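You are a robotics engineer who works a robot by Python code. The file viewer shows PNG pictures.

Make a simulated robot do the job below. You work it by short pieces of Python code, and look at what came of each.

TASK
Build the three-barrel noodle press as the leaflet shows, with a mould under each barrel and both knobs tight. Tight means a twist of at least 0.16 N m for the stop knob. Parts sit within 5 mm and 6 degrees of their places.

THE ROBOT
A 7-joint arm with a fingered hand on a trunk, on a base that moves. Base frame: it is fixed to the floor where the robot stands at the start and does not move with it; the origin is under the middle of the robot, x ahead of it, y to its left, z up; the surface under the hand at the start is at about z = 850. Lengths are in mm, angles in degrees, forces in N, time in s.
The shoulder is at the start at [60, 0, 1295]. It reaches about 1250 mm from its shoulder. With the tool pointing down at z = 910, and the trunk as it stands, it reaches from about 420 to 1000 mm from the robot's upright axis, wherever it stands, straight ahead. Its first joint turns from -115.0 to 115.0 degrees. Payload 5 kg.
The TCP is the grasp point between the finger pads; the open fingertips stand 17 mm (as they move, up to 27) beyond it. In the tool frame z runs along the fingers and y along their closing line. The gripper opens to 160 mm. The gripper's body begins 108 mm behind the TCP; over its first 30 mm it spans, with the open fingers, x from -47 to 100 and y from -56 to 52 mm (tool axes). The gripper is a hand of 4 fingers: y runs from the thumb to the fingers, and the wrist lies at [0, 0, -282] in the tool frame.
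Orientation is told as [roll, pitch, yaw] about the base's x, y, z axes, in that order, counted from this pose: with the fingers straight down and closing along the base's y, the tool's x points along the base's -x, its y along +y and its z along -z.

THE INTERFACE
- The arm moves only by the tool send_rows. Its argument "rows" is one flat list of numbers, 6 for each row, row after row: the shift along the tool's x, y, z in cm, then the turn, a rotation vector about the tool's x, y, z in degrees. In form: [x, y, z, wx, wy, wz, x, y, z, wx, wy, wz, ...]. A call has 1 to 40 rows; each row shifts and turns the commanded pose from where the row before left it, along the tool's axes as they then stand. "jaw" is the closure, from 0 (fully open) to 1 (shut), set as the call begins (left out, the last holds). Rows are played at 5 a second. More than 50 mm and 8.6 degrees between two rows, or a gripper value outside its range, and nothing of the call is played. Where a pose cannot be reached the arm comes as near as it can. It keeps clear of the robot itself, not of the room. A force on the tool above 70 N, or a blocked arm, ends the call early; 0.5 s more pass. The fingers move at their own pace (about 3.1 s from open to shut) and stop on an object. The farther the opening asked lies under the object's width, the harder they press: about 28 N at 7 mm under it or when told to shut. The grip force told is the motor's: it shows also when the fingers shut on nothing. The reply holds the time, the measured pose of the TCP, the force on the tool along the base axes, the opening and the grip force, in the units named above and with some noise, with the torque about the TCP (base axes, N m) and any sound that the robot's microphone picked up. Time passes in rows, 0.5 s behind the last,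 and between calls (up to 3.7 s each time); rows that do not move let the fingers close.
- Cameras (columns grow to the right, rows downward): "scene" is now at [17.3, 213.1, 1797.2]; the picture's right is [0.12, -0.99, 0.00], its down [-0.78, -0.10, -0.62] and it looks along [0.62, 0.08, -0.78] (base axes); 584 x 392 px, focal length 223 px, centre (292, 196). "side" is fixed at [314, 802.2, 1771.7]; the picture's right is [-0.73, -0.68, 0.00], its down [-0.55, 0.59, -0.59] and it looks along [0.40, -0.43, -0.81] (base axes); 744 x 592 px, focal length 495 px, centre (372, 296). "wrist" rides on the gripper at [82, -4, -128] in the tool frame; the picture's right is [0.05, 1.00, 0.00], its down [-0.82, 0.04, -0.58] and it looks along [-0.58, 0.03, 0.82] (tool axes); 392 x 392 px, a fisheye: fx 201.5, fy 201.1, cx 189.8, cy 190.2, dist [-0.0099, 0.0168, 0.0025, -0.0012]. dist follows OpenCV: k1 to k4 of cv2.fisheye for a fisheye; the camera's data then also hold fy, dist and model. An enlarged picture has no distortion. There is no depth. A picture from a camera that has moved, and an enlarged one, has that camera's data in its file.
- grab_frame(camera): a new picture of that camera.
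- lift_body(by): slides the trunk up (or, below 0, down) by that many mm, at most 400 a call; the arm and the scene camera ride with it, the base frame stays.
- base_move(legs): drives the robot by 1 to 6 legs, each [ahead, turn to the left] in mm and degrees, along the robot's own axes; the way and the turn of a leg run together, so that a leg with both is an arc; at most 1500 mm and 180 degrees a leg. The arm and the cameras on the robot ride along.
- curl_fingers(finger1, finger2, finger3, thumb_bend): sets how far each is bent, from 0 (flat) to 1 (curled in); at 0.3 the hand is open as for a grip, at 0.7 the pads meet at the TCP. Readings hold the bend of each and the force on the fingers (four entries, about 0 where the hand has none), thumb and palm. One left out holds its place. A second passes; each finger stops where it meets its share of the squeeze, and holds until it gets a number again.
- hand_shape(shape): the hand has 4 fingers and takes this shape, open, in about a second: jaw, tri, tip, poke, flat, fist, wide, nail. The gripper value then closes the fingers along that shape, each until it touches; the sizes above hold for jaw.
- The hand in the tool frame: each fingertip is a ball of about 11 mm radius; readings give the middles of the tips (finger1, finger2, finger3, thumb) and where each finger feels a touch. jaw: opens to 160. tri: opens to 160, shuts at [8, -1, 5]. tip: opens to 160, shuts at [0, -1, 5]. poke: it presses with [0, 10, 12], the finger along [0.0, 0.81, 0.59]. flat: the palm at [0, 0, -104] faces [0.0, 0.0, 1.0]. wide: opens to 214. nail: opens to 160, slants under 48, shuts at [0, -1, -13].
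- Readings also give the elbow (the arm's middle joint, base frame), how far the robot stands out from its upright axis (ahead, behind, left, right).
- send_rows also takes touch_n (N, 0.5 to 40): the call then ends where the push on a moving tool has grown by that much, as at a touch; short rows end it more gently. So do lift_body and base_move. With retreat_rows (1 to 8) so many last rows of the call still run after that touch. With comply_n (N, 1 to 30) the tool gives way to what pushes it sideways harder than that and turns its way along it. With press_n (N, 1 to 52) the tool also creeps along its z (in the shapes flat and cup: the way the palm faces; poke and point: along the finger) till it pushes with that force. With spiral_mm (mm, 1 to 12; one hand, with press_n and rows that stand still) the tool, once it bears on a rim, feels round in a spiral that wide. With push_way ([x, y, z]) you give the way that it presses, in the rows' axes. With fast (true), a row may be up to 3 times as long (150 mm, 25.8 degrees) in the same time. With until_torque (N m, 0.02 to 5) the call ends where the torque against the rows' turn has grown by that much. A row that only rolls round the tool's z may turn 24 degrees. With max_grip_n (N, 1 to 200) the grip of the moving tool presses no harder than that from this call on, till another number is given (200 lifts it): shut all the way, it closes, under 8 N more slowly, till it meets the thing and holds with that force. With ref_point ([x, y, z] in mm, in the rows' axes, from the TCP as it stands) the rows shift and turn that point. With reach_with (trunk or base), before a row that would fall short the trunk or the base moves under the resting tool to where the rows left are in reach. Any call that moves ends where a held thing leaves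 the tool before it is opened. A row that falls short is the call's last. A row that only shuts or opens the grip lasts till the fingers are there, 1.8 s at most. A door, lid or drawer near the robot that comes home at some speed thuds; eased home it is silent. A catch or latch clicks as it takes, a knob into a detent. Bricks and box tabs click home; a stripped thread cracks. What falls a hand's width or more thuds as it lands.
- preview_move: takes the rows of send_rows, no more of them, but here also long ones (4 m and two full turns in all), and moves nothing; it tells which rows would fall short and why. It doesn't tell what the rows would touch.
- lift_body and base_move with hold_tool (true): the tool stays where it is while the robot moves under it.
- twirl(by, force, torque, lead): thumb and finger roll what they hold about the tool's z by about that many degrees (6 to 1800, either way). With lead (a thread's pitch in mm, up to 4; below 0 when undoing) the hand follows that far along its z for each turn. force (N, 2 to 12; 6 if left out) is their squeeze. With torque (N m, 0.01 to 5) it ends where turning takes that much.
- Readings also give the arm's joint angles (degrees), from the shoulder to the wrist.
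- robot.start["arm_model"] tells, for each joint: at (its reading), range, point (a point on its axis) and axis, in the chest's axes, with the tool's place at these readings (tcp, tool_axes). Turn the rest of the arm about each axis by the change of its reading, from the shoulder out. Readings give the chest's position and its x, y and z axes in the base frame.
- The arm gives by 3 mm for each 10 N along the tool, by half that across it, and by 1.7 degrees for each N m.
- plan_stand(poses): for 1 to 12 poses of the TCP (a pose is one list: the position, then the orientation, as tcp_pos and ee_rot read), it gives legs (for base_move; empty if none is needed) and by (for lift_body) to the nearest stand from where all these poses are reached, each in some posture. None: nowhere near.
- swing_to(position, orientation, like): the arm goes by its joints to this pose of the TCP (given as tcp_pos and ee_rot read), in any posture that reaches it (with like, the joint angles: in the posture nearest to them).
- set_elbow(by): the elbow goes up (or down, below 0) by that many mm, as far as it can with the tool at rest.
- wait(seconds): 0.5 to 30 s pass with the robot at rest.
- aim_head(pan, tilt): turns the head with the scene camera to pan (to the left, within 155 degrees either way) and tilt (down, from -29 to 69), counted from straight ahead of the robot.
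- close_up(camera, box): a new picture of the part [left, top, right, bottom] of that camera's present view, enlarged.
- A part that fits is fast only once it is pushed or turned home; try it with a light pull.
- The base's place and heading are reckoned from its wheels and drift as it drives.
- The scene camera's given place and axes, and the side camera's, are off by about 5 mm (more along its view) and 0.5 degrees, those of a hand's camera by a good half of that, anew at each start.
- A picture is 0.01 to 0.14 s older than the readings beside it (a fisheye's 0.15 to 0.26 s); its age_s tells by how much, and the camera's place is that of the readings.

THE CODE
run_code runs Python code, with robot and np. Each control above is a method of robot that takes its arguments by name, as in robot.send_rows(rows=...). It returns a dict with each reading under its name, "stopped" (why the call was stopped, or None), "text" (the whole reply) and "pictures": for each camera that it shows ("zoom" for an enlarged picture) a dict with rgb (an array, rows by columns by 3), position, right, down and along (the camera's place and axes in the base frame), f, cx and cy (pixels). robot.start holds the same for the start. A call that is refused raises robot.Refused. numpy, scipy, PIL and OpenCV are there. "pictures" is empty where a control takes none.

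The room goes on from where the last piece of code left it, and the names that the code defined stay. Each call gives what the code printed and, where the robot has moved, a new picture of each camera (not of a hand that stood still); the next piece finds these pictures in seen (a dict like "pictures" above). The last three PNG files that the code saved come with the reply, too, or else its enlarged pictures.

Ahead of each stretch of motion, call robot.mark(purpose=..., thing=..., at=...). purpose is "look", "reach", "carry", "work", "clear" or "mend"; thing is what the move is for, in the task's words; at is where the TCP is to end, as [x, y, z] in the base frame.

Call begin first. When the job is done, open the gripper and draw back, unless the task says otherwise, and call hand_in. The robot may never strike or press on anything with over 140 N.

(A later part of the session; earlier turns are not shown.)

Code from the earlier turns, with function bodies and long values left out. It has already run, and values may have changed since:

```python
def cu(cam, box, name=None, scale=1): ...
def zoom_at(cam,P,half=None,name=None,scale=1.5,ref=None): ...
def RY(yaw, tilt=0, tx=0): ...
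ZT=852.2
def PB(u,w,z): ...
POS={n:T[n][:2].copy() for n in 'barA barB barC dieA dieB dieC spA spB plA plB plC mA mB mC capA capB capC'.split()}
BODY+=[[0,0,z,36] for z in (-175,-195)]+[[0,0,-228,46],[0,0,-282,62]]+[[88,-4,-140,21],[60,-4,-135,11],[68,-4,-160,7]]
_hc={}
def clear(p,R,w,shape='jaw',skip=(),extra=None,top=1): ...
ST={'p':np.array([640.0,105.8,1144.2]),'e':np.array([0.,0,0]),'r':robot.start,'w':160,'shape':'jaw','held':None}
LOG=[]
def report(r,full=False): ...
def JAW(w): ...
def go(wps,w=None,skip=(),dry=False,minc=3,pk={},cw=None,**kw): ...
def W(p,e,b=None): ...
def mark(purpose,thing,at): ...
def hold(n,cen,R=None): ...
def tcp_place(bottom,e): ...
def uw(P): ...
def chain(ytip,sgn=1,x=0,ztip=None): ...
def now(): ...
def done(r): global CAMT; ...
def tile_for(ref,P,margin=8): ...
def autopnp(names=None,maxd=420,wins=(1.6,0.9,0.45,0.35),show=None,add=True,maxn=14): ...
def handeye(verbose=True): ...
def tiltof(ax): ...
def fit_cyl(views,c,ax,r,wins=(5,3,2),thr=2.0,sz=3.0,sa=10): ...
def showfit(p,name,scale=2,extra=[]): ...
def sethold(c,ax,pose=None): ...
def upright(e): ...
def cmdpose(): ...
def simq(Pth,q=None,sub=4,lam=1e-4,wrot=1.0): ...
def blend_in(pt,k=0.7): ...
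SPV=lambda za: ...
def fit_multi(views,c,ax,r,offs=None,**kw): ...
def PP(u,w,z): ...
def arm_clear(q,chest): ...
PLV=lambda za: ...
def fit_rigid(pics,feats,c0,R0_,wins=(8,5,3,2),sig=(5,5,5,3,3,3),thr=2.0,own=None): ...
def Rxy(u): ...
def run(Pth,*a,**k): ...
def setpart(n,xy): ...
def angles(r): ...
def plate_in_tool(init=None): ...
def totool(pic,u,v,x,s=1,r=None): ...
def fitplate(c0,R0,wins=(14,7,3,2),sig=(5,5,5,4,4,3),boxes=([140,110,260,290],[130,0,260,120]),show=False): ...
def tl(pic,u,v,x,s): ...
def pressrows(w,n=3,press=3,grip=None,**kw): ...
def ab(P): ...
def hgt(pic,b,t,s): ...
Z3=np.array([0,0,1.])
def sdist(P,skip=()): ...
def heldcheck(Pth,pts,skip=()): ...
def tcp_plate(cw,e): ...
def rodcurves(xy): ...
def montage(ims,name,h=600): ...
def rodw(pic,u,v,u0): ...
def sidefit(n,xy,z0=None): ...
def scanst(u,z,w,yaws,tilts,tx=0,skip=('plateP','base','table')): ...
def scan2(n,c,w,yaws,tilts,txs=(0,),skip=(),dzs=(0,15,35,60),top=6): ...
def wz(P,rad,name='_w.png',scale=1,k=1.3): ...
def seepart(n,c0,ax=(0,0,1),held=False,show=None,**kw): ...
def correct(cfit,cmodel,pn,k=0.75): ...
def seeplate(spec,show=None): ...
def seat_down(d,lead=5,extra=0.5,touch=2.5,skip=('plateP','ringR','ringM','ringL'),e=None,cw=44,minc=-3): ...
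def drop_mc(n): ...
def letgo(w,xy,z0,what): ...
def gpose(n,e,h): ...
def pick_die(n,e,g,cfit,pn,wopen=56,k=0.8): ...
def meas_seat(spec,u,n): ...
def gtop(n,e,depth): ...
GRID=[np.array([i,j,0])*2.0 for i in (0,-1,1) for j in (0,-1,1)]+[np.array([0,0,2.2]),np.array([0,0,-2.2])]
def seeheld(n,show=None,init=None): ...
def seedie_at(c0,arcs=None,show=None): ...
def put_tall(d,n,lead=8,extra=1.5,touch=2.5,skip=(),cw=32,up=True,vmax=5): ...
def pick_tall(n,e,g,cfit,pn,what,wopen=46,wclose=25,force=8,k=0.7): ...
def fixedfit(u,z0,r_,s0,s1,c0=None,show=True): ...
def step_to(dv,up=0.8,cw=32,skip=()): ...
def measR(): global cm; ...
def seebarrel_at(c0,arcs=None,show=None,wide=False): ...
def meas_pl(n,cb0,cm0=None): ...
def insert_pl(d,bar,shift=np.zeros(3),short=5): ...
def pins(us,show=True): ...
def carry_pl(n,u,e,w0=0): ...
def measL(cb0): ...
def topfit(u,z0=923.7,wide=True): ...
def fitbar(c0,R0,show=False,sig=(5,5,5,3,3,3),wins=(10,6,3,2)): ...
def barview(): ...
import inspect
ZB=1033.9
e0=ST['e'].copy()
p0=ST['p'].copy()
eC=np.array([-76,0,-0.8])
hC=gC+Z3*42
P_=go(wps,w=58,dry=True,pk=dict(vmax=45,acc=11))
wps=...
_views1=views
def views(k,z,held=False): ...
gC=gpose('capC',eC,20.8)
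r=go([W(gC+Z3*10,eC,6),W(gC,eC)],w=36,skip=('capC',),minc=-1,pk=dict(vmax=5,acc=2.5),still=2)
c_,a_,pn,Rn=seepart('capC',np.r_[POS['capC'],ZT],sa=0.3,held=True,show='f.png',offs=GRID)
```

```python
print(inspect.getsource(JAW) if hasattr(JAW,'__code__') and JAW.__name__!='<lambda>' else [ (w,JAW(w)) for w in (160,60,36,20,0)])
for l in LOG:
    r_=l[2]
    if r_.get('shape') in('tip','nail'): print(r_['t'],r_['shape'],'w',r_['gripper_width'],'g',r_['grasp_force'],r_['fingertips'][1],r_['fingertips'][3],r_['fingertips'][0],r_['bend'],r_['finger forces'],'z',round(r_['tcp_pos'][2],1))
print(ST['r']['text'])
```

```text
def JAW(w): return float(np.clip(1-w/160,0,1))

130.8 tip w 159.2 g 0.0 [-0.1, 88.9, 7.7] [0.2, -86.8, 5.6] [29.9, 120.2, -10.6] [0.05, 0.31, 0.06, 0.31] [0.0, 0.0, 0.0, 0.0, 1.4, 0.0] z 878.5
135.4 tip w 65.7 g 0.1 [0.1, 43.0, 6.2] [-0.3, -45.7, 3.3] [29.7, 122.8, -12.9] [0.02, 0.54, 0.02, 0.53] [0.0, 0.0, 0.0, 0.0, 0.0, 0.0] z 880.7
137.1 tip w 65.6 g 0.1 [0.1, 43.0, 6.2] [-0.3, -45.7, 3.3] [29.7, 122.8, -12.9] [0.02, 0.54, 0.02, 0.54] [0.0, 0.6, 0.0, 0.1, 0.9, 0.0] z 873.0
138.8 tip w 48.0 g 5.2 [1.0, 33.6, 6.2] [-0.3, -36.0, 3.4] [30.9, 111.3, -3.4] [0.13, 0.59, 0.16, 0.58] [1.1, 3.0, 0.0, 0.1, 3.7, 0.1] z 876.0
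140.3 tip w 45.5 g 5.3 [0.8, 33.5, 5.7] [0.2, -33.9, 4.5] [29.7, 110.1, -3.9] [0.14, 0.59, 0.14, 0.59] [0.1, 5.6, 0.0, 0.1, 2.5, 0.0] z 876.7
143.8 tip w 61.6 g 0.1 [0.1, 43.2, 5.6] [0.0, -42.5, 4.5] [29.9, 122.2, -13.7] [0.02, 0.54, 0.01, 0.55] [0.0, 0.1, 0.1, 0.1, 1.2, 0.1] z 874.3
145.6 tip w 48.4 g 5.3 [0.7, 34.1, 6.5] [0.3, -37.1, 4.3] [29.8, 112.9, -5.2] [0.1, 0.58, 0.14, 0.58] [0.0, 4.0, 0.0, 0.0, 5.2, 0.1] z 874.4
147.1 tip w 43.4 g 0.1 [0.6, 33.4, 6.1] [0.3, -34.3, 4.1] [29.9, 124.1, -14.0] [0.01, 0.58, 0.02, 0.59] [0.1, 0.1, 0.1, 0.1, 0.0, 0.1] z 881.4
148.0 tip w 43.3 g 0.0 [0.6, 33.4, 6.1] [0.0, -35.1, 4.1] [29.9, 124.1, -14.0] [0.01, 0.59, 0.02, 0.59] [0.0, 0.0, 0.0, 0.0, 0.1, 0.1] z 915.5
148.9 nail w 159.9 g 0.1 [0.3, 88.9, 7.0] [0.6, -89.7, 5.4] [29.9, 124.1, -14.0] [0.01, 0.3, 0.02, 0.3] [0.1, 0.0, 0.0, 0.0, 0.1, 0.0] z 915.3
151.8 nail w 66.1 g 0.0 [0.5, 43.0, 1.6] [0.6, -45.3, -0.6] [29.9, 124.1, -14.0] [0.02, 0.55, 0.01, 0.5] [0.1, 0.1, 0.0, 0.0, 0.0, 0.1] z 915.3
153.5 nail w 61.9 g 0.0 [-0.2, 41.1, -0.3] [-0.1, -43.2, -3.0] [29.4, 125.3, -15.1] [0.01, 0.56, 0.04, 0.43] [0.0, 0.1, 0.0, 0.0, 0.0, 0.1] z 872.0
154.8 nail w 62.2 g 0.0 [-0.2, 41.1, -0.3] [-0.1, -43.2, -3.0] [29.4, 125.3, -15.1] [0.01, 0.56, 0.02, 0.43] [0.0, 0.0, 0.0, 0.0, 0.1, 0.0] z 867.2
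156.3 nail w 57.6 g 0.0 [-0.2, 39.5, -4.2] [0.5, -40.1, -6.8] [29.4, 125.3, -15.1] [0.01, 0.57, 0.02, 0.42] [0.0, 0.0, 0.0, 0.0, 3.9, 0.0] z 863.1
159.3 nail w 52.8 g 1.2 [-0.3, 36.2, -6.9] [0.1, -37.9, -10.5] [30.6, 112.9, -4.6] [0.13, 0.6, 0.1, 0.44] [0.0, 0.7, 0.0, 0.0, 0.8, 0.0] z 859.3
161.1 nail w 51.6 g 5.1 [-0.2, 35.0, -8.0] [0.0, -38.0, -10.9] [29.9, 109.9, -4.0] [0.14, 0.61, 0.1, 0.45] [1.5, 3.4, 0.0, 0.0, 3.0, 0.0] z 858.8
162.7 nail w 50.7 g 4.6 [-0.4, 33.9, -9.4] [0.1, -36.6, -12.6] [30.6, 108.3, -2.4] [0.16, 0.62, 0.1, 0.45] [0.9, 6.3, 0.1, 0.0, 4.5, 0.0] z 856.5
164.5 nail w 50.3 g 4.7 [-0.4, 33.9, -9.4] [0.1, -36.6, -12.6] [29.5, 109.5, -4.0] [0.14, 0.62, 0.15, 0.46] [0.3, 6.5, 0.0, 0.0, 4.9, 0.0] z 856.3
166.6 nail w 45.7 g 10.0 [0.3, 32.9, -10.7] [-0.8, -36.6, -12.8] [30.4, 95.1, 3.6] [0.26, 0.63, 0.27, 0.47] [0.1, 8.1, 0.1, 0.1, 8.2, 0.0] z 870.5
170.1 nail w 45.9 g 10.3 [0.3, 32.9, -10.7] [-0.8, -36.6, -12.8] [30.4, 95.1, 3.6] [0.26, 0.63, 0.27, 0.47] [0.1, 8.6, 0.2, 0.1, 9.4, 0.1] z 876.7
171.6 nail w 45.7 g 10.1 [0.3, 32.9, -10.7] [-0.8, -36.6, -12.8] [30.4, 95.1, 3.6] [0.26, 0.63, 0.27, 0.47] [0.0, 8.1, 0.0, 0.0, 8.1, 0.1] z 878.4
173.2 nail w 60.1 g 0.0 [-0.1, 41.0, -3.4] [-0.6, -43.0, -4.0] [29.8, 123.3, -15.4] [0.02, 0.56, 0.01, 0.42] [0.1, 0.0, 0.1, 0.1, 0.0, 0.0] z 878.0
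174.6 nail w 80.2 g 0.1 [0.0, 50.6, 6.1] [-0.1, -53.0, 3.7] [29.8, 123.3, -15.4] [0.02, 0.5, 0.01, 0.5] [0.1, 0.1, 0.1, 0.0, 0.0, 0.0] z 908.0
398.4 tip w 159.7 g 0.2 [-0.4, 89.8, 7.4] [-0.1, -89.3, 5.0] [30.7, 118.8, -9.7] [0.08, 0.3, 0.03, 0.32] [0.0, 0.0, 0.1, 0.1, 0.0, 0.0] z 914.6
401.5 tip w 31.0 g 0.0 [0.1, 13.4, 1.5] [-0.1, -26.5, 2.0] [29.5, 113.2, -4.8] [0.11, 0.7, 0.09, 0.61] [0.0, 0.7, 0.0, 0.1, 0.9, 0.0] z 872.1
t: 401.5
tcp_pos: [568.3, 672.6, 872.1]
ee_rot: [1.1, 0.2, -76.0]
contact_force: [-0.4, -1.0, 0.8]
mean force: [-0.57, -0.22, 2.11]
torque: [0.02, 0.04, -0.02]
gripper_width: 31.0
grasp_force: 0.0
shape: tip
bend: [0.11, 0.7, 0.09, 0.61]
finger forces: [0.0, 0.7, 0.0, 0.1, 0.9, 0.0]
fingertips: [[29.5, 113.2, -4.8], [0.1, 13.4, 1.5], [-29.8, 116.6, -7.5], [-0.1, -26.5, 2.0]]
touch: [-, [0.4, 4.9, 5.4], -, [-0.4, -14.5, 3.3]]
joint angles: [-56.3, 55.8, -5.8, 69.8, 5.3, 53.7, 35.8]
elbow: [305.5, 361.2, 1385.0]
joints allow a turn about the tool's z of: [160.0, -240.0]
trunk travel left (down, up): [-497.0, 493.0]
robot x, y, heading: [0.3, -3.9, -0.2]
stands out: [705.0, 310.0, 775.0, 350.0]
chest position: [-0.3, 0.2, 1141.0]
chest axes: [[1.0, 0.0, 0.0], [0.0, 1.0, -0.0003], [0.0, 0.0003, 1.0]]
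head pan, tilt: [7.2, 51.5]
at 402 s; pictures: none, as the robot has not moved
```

```python
r_=robot.preview_move(rows=[0]*6); print(r_['text'])
pn,Rn=now()
c_,a_,pn,Rn=seepart('capC',pn+Rn@np.array([-2,-6.5,19]),sa=0.3,held=True,show='f.png',offs=GRID)
cu('wrist',[140,140,230,230],'h.png',2)
zoom_at('side',np.r_[POS['capC'],ZT+10],half=25,name='sr.png')
```

```text
every row is in reach
fingertips at the last pose, as now bent (base frame): [[677.0, 729.0, 887.0], [591.0, 676.0, 868.0], [692.0, 671.0, 888.0], [541.0, 663.0, 869.0]]
cyl [561.65 672.46 854.13] uw [ 737.39 -245.58  854.13] tilt(u,w) [-0.66 -0.11] med 0.21 109 109 [68, 41] sd [0.04 0.09 0.16 0.19 0.14]
   in tool [-0.24 -6.97 18.15] axis [-0.48  0.98]
at 402 s; pictures: scene, wrist, side, f.png, h.png, sr.png
```

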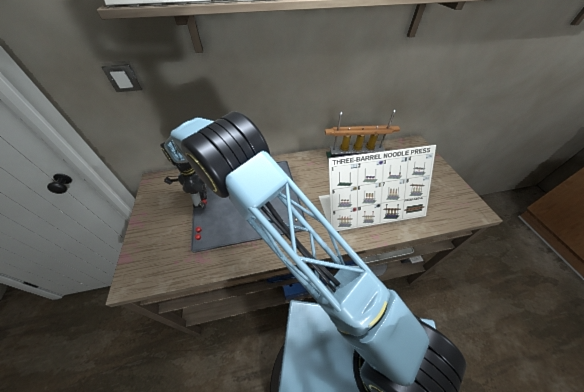

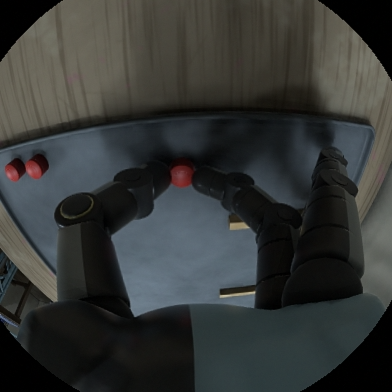

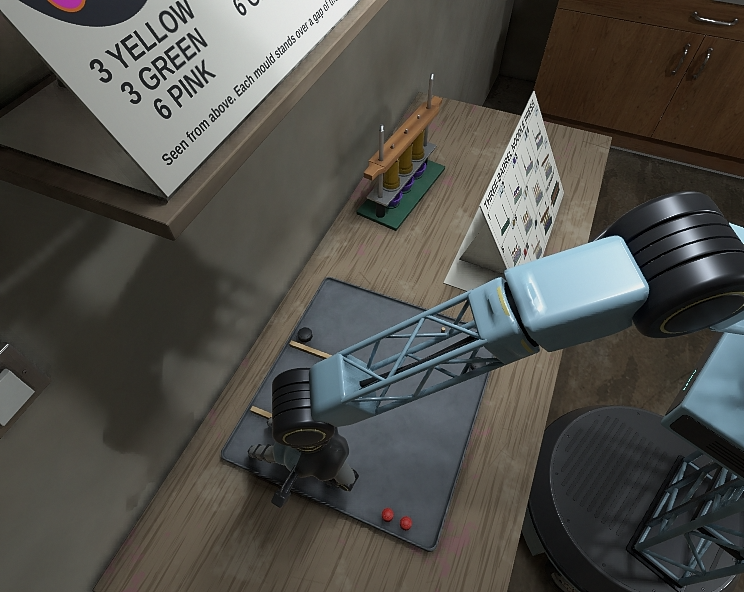

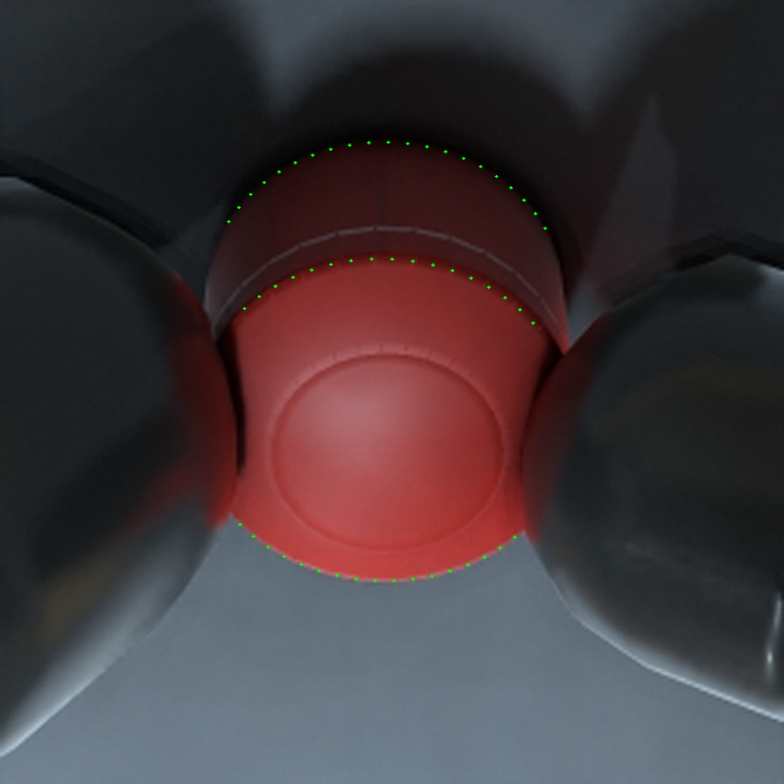

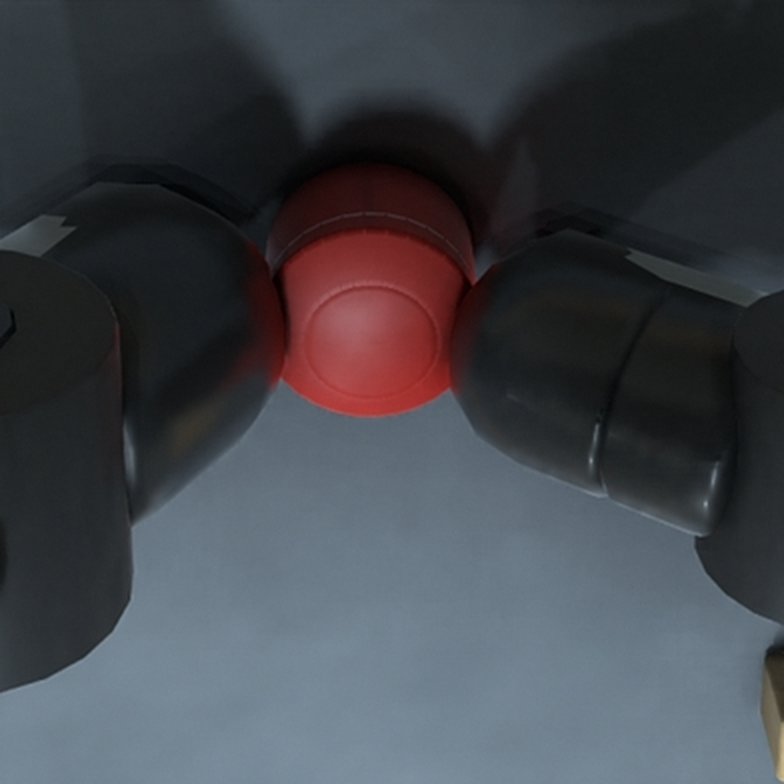

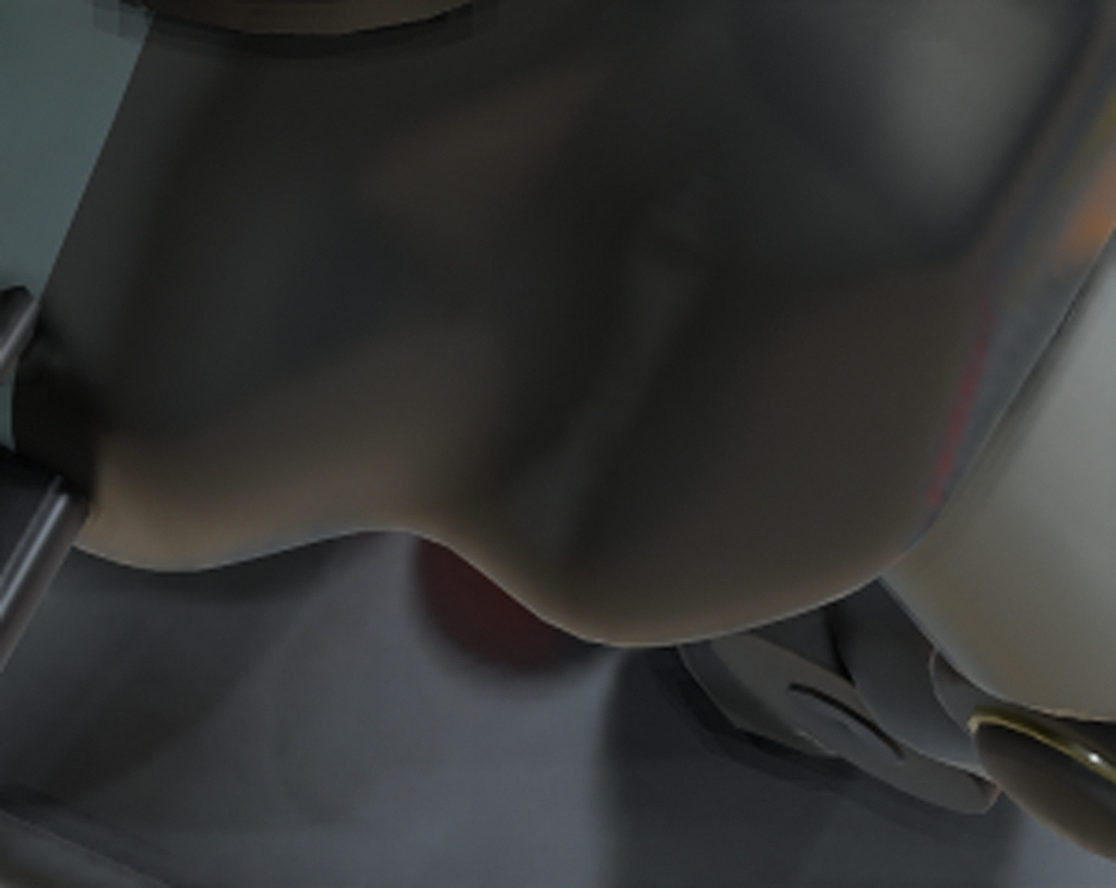

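```python
POS['capC']=c_[:2].copy()
R_=RY(*eC); d=R_@np.array([c_[0]*0-0.2,-6.97+0.8,0]); d[2]=2.0
mark('mend','red cap',ST['p']+d)
r=run([np.r_[ST['p']+d*np.array([.3,.3,1]),eC],np.r_[ST['p']+d,eC]],w=40,still=1)
print(r['fingertips'],r['bend'])
pn,Rn=now()
c_,a_,pn,Rn=seepart('capC',pn+Rn@np.array([0,-1,20]),sa=0.3,held=True,show='f.png',offs=GRID)
cu('wrist',[140,130,240,230],'h.png',2)
```

```text
t 402.7 stop: None | tcp [561.03 671.59 872.84] dp [-0.25 -1.23 -2.16] drot [ 0.32 -0.11 -0.18] | F [-0.1, -0.5, 0.9] T [0.0, 0.01, -0.02] | w 41.7 grip 0.0
   tips [[30.0, 124.4, -15.1], [-0.7, 30.8, 6.6], [-29.7, 124.5, -13.6], [-1.0, -34.1, 3.6]] ff [0.0, 0.1, 0.1, 0.0, 0.1, 0.0] q [-56.6, 55.1, -5.9, 71.1, 5.2, 53.2, 36.0] chest [-0.2, 0.3, 1141.0] armclear (208.3, 'wall', 11)
   > joints allow a turn about the tool's z of: [160.0, -240.0]
[[30.0, 124.4, -15.1], [-0.7, 30.8, 6.6], [-29.7, 124.5, -13.6], [-1.0, -34.1, 3.6]] [0.02, 0.6, 0.01, 0.59]
cyl [564.68 672.79 853.04] uw [ 737.11 -242.55  853.04] tilt(u,w) [-0.4  -0.25] med 0.19 107 109 [68, 41] sd [0.05 0.09 0.16 0.19 0.15]
   in tool [ 0.49  1.44 20.83] axis [-0.22  0.85]
at 403 s; pictures: scene, wrist, side, _w.png, f.png, h.png
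```

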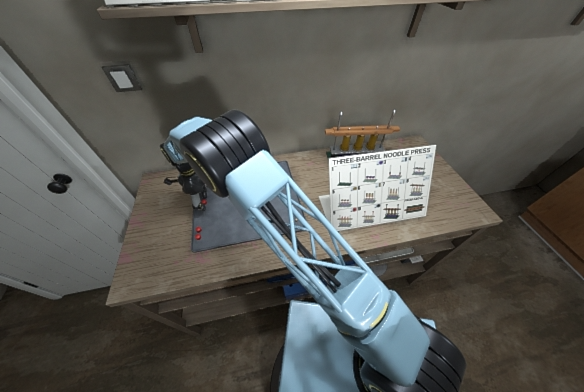

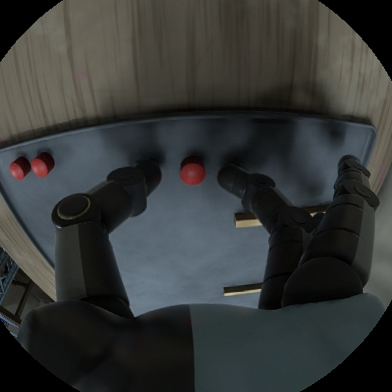

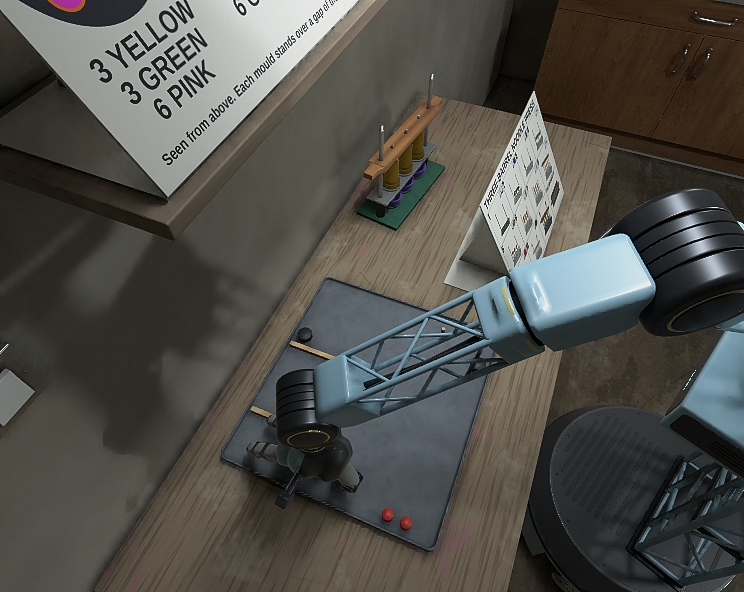

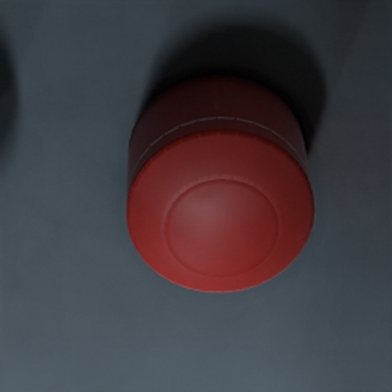

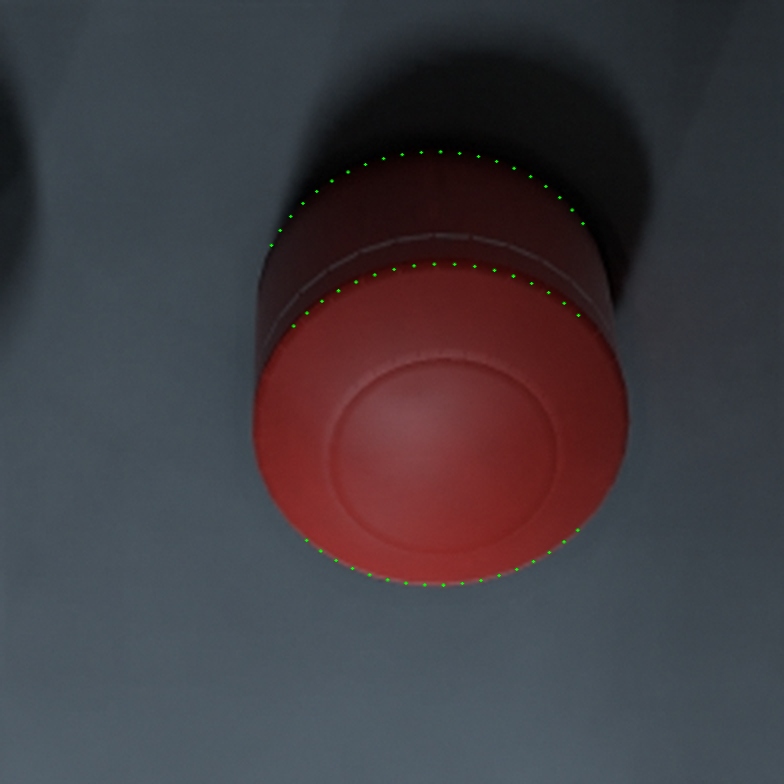

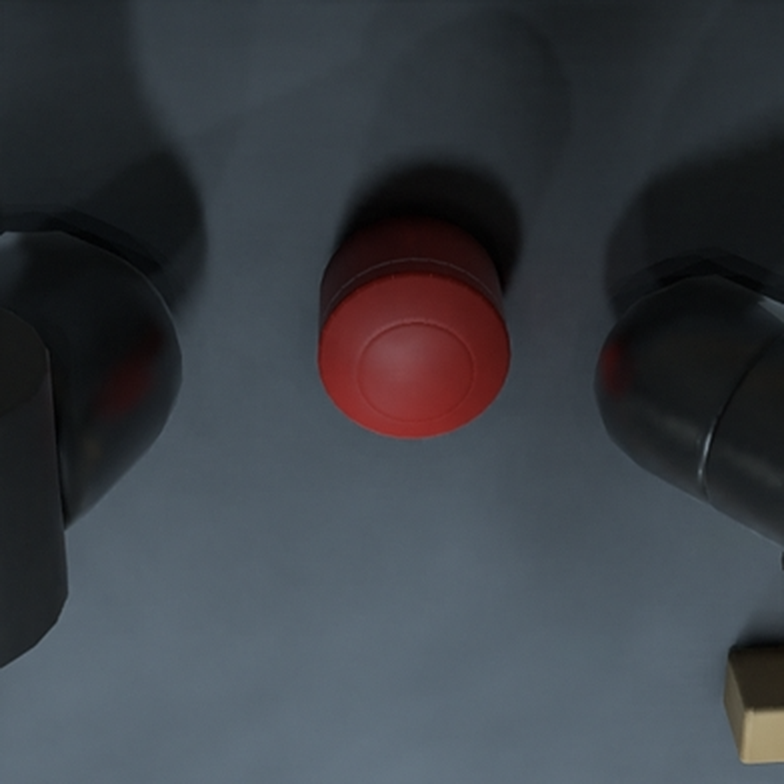

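```python
POS['capC']=c_[:2].copy()
e1=eC+np.array([0,0,-0.8]); d=R_@np.array([0.5,2.0,0]); d[2]=-0.5
mark('reach','red cap',ST['p']+d)
r=run([np.r_[ST['p']+d,e1]]*5,w=2,max_grip_n=8)
print(r['fingertips'],r['bend'])
pn,Rn=now()
c_,a_,pn,Rn=seepart('capC',pn+Rn@np.array([0,-1,20]),sa=3,held=True,show='f.png',offs=GRID)
```

```text
t 404.2 stop: None | tcp [561.53 672.09 873.74] dp [-1.57 -1.7  -0.76] drot [ 0.08  0.03 -0.07] | F [0.1, -0.2, 1.6] T [0.01, 0.03, 0.0] | w 15.1 grip 8.1
   tips [[29.3, 122.2, -12.5], [0.0, 16.6, 5.9], [-30.1, 122.8, -12.2], [-0.5, -22.1, 3.6]] ff [0.1, 4.4, 0.0, 0.1, 5.4, 0.0] q [-56.9, 55.0, -6.1, 71.2, 5.0, 52.7, 36.3] chest [-0.3, 0.2, 1141.0] armclear (210.1, 'wall', 11)
   > mean force: [-0.49, -0.02, 1.48]
   > touch: [-, [0.6, 9.3, 6.3], -, [-0.4, -12.9, 8.5]]
   > joints allow a turn about the tool's z of: [160.0, -240.0]
[[29.3, 122.2, -12.5], [0.0, 16.6, 5.9], [-30.1, 122.8, -12.2], [-0.5, -22.1, 3.6]] [0.04, 0.67, 0.03, 0.66]
cyl [563.14 673.59 852.77] uw [ 738.19 -243.9   852.77] tilt(u,w) [-1.1  -0.91] med 0.18 109 109 [68, 41] sd [0.05 0.09 0.16 0.24 0.16]
   in tool [ 0.39 -0.84 21.32] axis [-0.95  0.75]
at 404 s; pictures: scene, wrist, side, _w.png, f.png
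```

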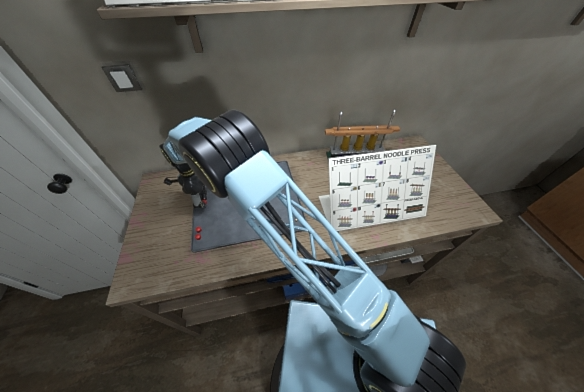

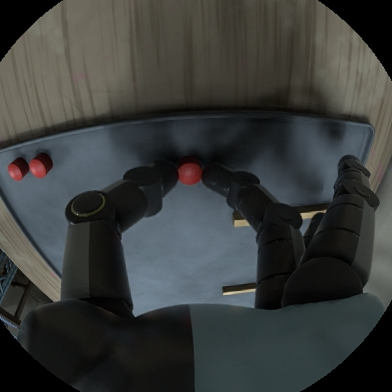

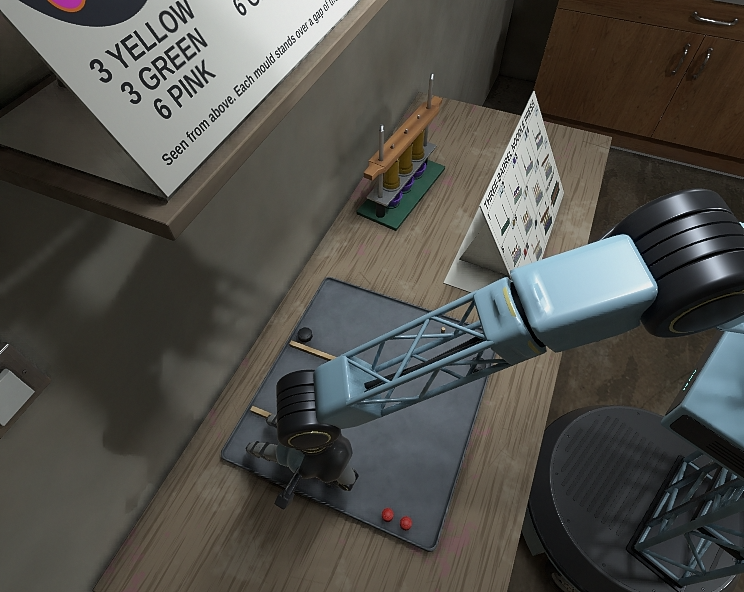

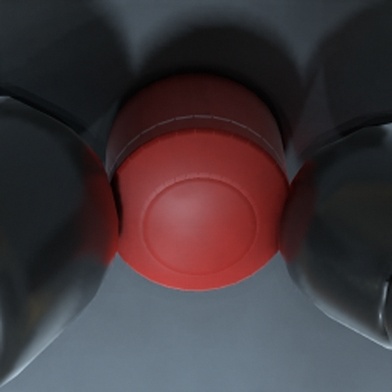

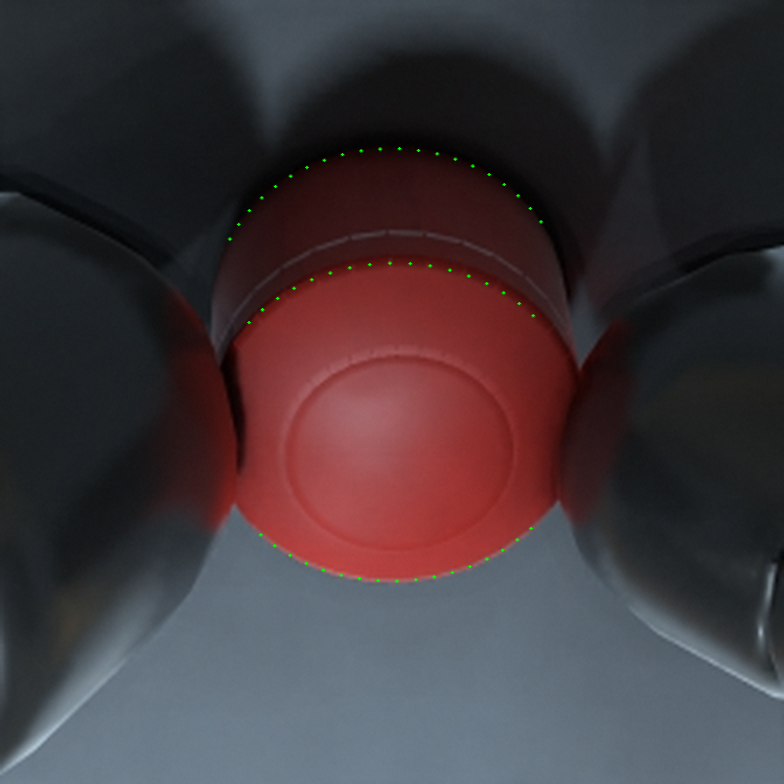

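```python
hold('capC',np.r_[POS['capC'],ZT]); sethold(c_,a_,(pn,Rn))
mark('carry','red cap onto the left plunger pin',PB(66.5,0,1054))
r=run([np.r_[ST['p']+Z3*z,e1] for z in (3,9,15)])
c_,a_=seeheld('capC',show='f.png')
```

```text
t 405.4 stop: None | tcp [561.66 673.38 886.84] dp [-1.43 -0.41 -2.66] drot [ 0.1  -0.06  0.03] | F [-0.3, 0.3, 0.2] T [-0.02, 0.0, -0.02] | w 16.5 grip 8.0
   tips [[29.8, 98.4, 4.7], [0.0, 16.6, 5.9], [-30.6, 98.6, 3.0], [-0.5, -22.1, 3.6]] ff [0.0, 7.1, 0.0, 0.0, 7.0, 0.1] q [-57.0, 54.0, -6.2, 71.2, 4.8, 53.6, 36.5] chest [-0.2, 0.4, 1141.0] armclear (210.6, 'wall', 11)
   > touch: [-, [0.3, 9.0, 5.6], -, [-0.8, -10.3, 6.2]]
   > joints allow a turn about the tool's z of: [160.0, -240.0]
cyl [561.88 672.27 868.33] uw [ 737.15 -245.39  868.33] tilt(u,w) [-2.13 -0.87] med 0.24 108 109 [68, 41] sd [0.06 0.09 0.16 0.27 0.16]
   in tool [ 0.68 -1.1  20.26] axis [-2.05  0.74]
at 405 s; pictures: scene, wrist, side, _w.png, f.png
```

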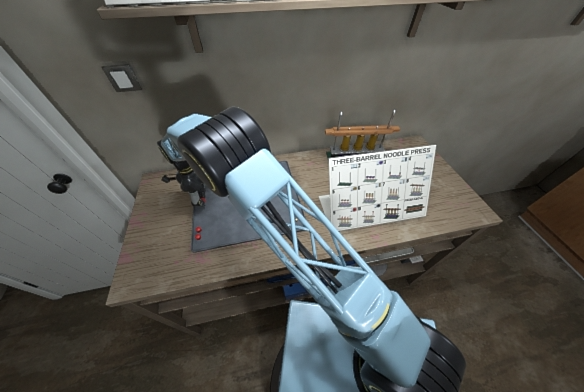

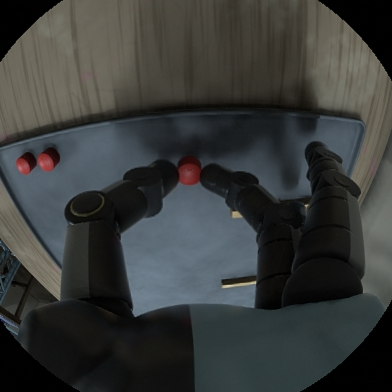

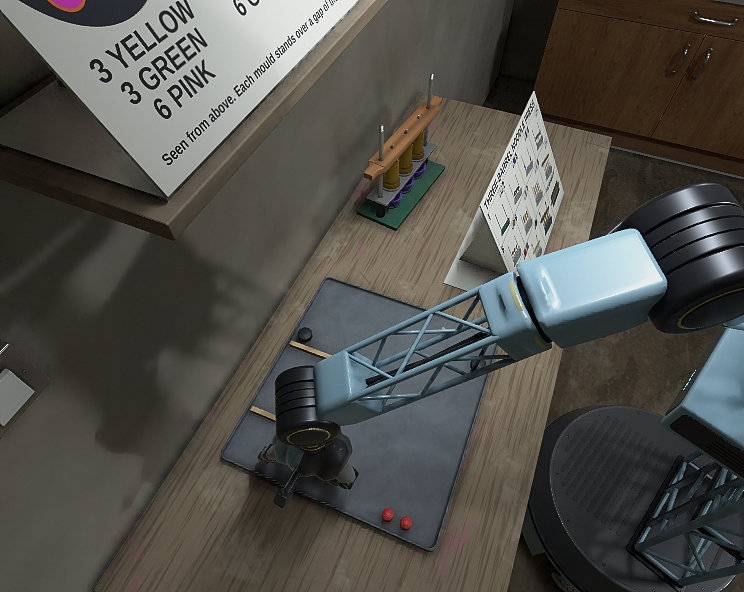

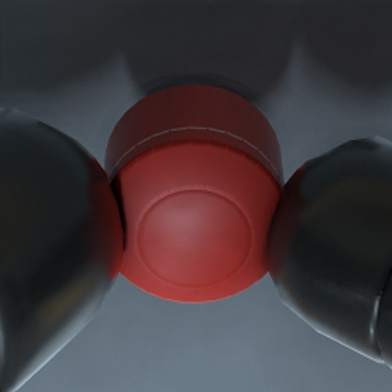

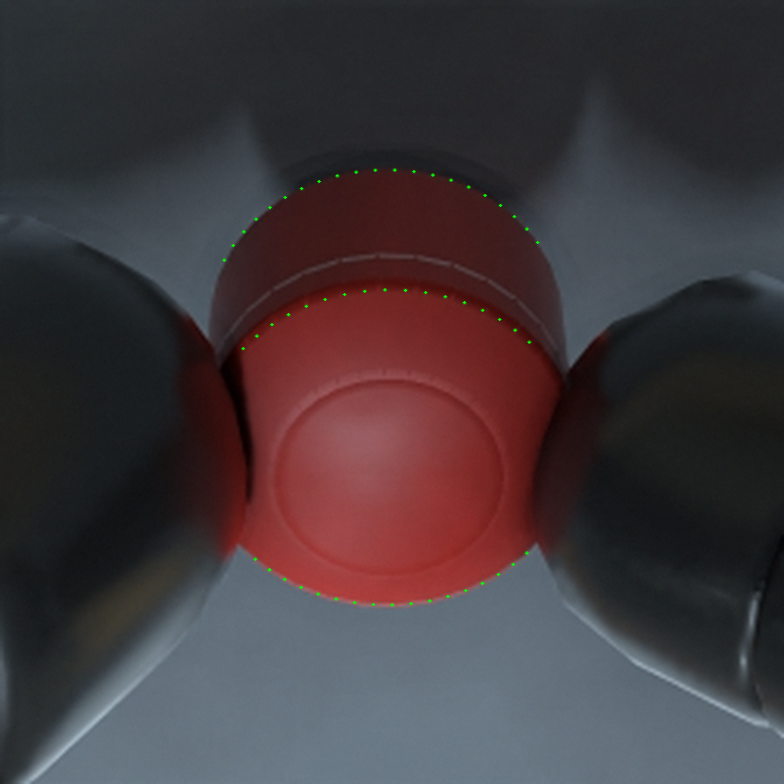

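```python
def hand(w,shape='jaw'):
    key=(round(w,1),shape,2)
    if key not in _hc:
        y=w/2+10.3; S=list(BODY)+chain(y,1,0)+chain(y+3,-1,0)
        for x in (30,-30):
            if shape=='jaw': S+=chain(y,1,x)
            else: S+=chain(123.5,1,x,-13.5)+chain(96,1,x,4)+chain(110,1,x,-3)
        _hc[key]=np.array(S,float)
    return _hc[key]
for u in (66.5,-0.5,-66.3):
    s=''
    for y in (-150,-140,-135,-130,-125,-120,-40,-35,-30,-25,-20,-15,-10):
        m=min(clear(PB(u,0,ZB+21+dz),RY(y),40,'tip',skip=('wbar','plApin','plBpin','plCpin','plA','plB','plC')) for dz in (0,30))
        s+=f'{y}:{m[0]:.0f}{m[1]} '
    print(u,s)
```

```text
66.5 -150:-4rodL -140:4rodL -135:8rodL -130:13rodL -125:5wall -120:-2wall -40:-22wall -35:-18wall -30:-14wall -25:-9wall -20:-2wall -15:-2rodL -10:-1rodL 
-0.5 -150:-9rodR -140:7rodR -135:16rodR -130:23wall -125:15wall -120:8wall -40:-12wall -35:-8wall -30:-4wall -25:2wall -20:8wall -15:5rodL -10:-4rodL 
-66.3 -150:-2rodR -140:-2rodR -135:-1rodR -130:2rodR -125:5rodR -120:8rodR -40:-2wall -35:2wall -30:6wall -25:11rodR -20:7rodR -15:3rodR -10:-2rodR 
at 405 s; pictures: none, as the robot has not moved
```

```python
eL=upright(np.array([-130,0,-1.0])); eL[0]=-130; print(eL)
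hL=tcp_place(PB(66.7,-0.5,1063.5),eL)
wps=[W(ST['p']+np.array([20,-30,90]),[-82,0,-1],60),W(PB(290,-140,1085),[-115,eL[1],eL[2]],110),W(PB(75,-105,1092),eL,55),W(hL,eL)]
r=go(wps,cw=20,pk=dict(vmax=45,acc=11),minc=6,still=1)
c_,a_=seeheld('capC')
print('cap',uw(c_),tiltof(a_))
z=wz(PB(66.7,-0.5,1045),16,name='h.png',scale=2)
zoom_at('side',PB(66,0,1050),half=22,name='sr.png')
```

```text
[-130.      2.05   -0.74]
rows 23 hand [(-3.2, 'rodL', 16, [30.0, 124.0, -14.0]), (14.0, 'stick2', 0, [-36.0, 95.0, 16.0]), (19.9, 'plCpin', 21, [3.0, 3.0, 14.0]), (32.8, 'plBpin', 19, [24.0, 95.0, 16.0])] arm (55.6, 'wall', 13) q_end [-13.  54. -22.  48.  16.  81.  37.] j7 35 40 ikerr 0.0
NOT RUN: clearance
cyl [561.85 672.4  868.64] uw [ 737.29 -245.4   868.64] tilt(u,w) [-2.26 -0.97] med 0.21 108 109 [68, 41] sd [0.06 0.09 0.16 0.27 0.16]
   in tool [ 0.82 -1.09 19.95] axis [-2.19  0.64]
cap [ 737.29 -245.4   868.64] [-2.26 -0.97]
at 405 s; pictures: scene, wrist, side, _w.png, h.png, sr.png
```

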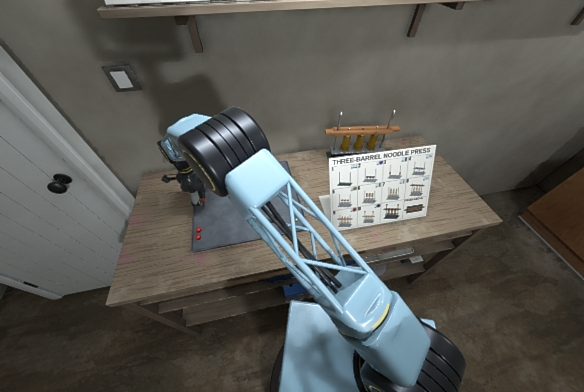

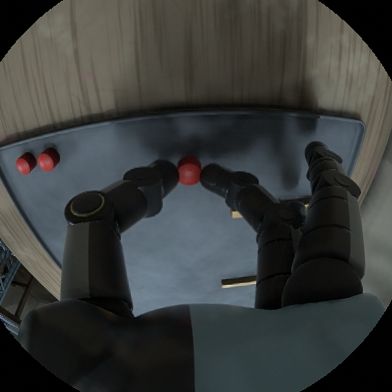

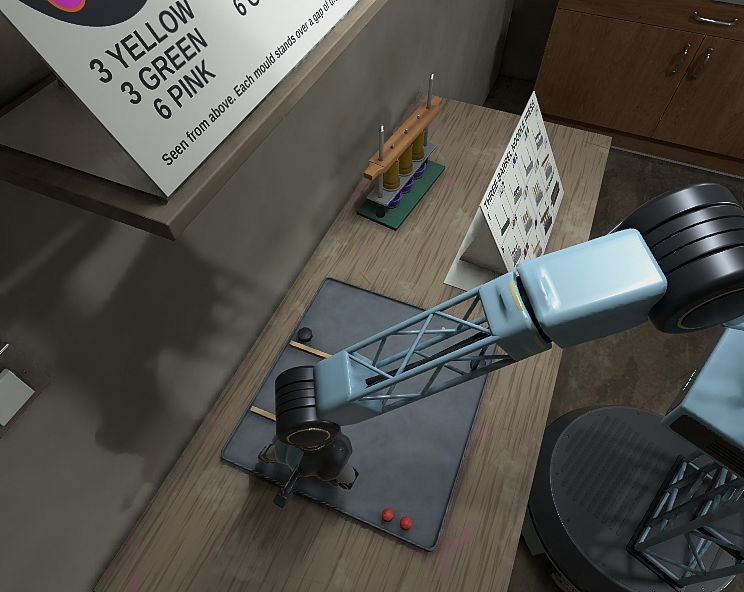

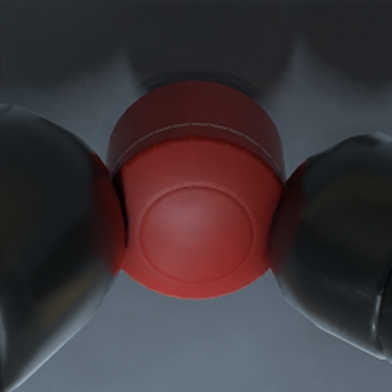

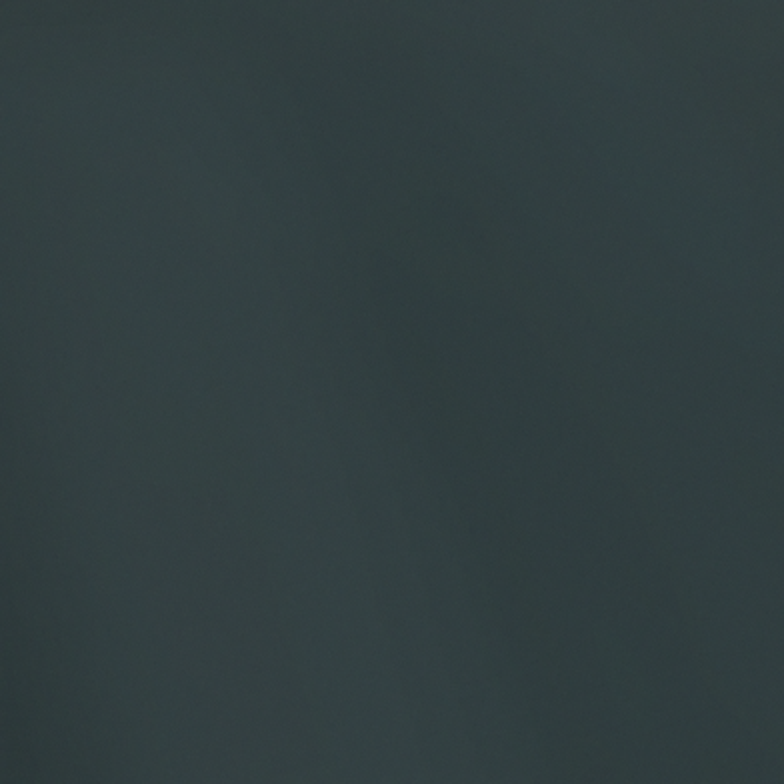

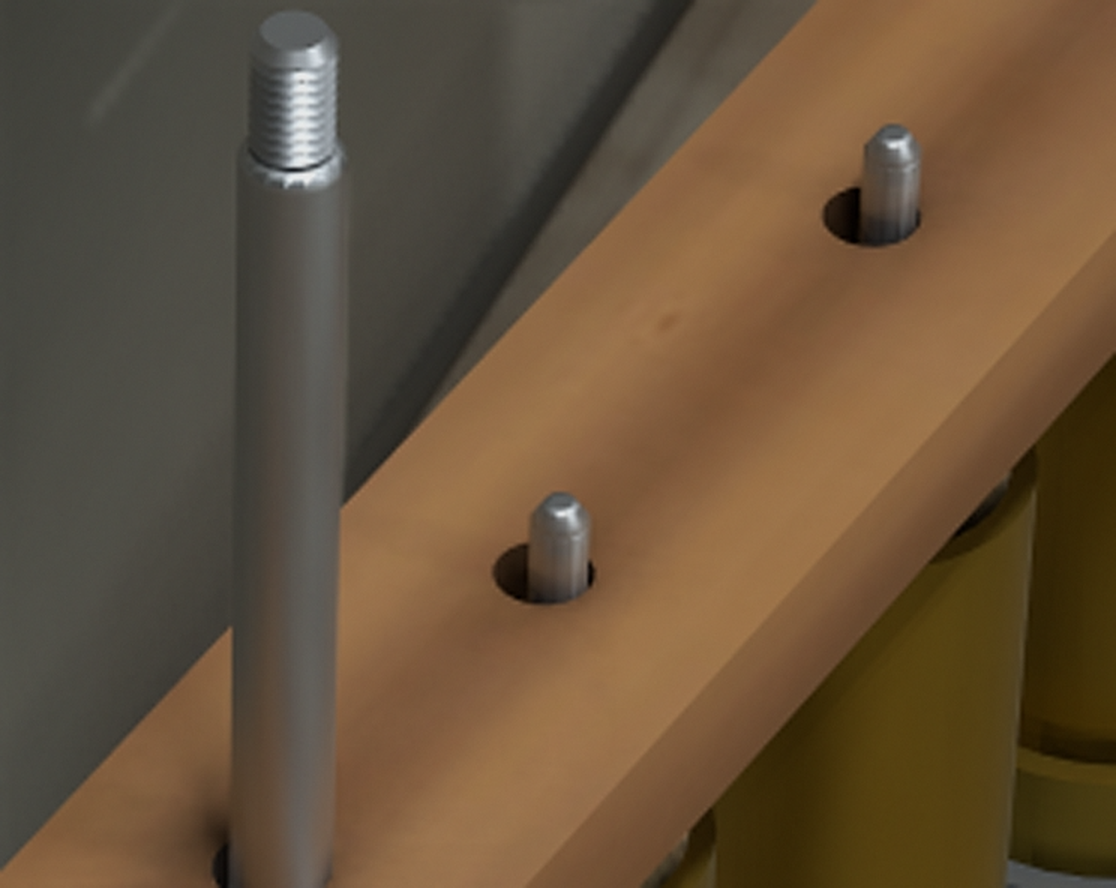

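```python
wps=[W(ST['p']+np.array([20,-30,90]),[-82,0,-1],60),W(PB(300,-150,1085),[-125,eL[1],eL[2]],110),W(PB(85,-135,1092),[-135,eL[1],eL[2]],65),W(hL,eL)]
r=go(wps,cw=20,pk=dict(vmax=45,acc=11),minc=9,still=1)
if r:
    c_,a_=seeheld('capC')
    print('cap',uw(c_),tiltof(a_))
    z=wz(PB(66.7,-0.5,1045),16,name='h.png',scale=2)
    zoom_at('side',PB(66,0,1050),half=22,name='sr.png')
```

```text
rows 23 hand [(10.9, 'rodL', 22, [0.0, -45.0, -27.0]), (14.0, 'stick2', 0, [-36.0, 95.0, 16.0]), (20.8, 'plCpin', 21, [3.0, 3.0, 14.0]), (29.9, 'plBpin', 19, [24.0, 95.0, 16.0])] arm (55.6, 'wall', 13) q_end [-14.  54. -22.  48.  16.  81.  37.] j7 37 47 ikerr 0.0
t 410.6 stop: None | tcp [ 937.06   62.85 1083.32] dp [ 0.5  -0.98 -0.46] drot [-0.19 -0.4  -0.05] | F [-0.7, 0.1, -0.3] T [0.03, 0.06, -0.02] | w 16.5 grip 8.3
   tips [[30.3, 95.6, 5.4], [0.0, 16.6, 5.9], [-30.3, 95.5, 4.8], [-0.5, -22.1, 3.6]] ff [0.1, 6.7, 0.0, 0.1, 6.5, 0.0] q [-12.8, 53.9, -20.4, 47.8, 14.3, 80.7, 37.9] chest [-0.1, -0.0, 1141.4] armclear (55.2, 'wall', 13)
   > touch: [-, [0.1, 9.2, 6.3], -, [0.7, -11.2, 6.7]]
   > joints allow a turn about the tool's z of: [140.0, -230.0]
cyl [ 938.46   63.56 1064.36] uw [  65.44    1.86 1064.36] tilt(u,w) [1.5  1.29] med 0.14 99 109 [68, 41] sd [0.07 0.08 0.15 0.23 0.25]
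   in tool [ 0.86 -0.91 19.95] axis [-0.03  0.69]
cap [  65.44    1.86 1064.36] [1.5  1.29]
at 411 s; pictures: scene, wrist, side, _w.png, h.png, sr.png
```

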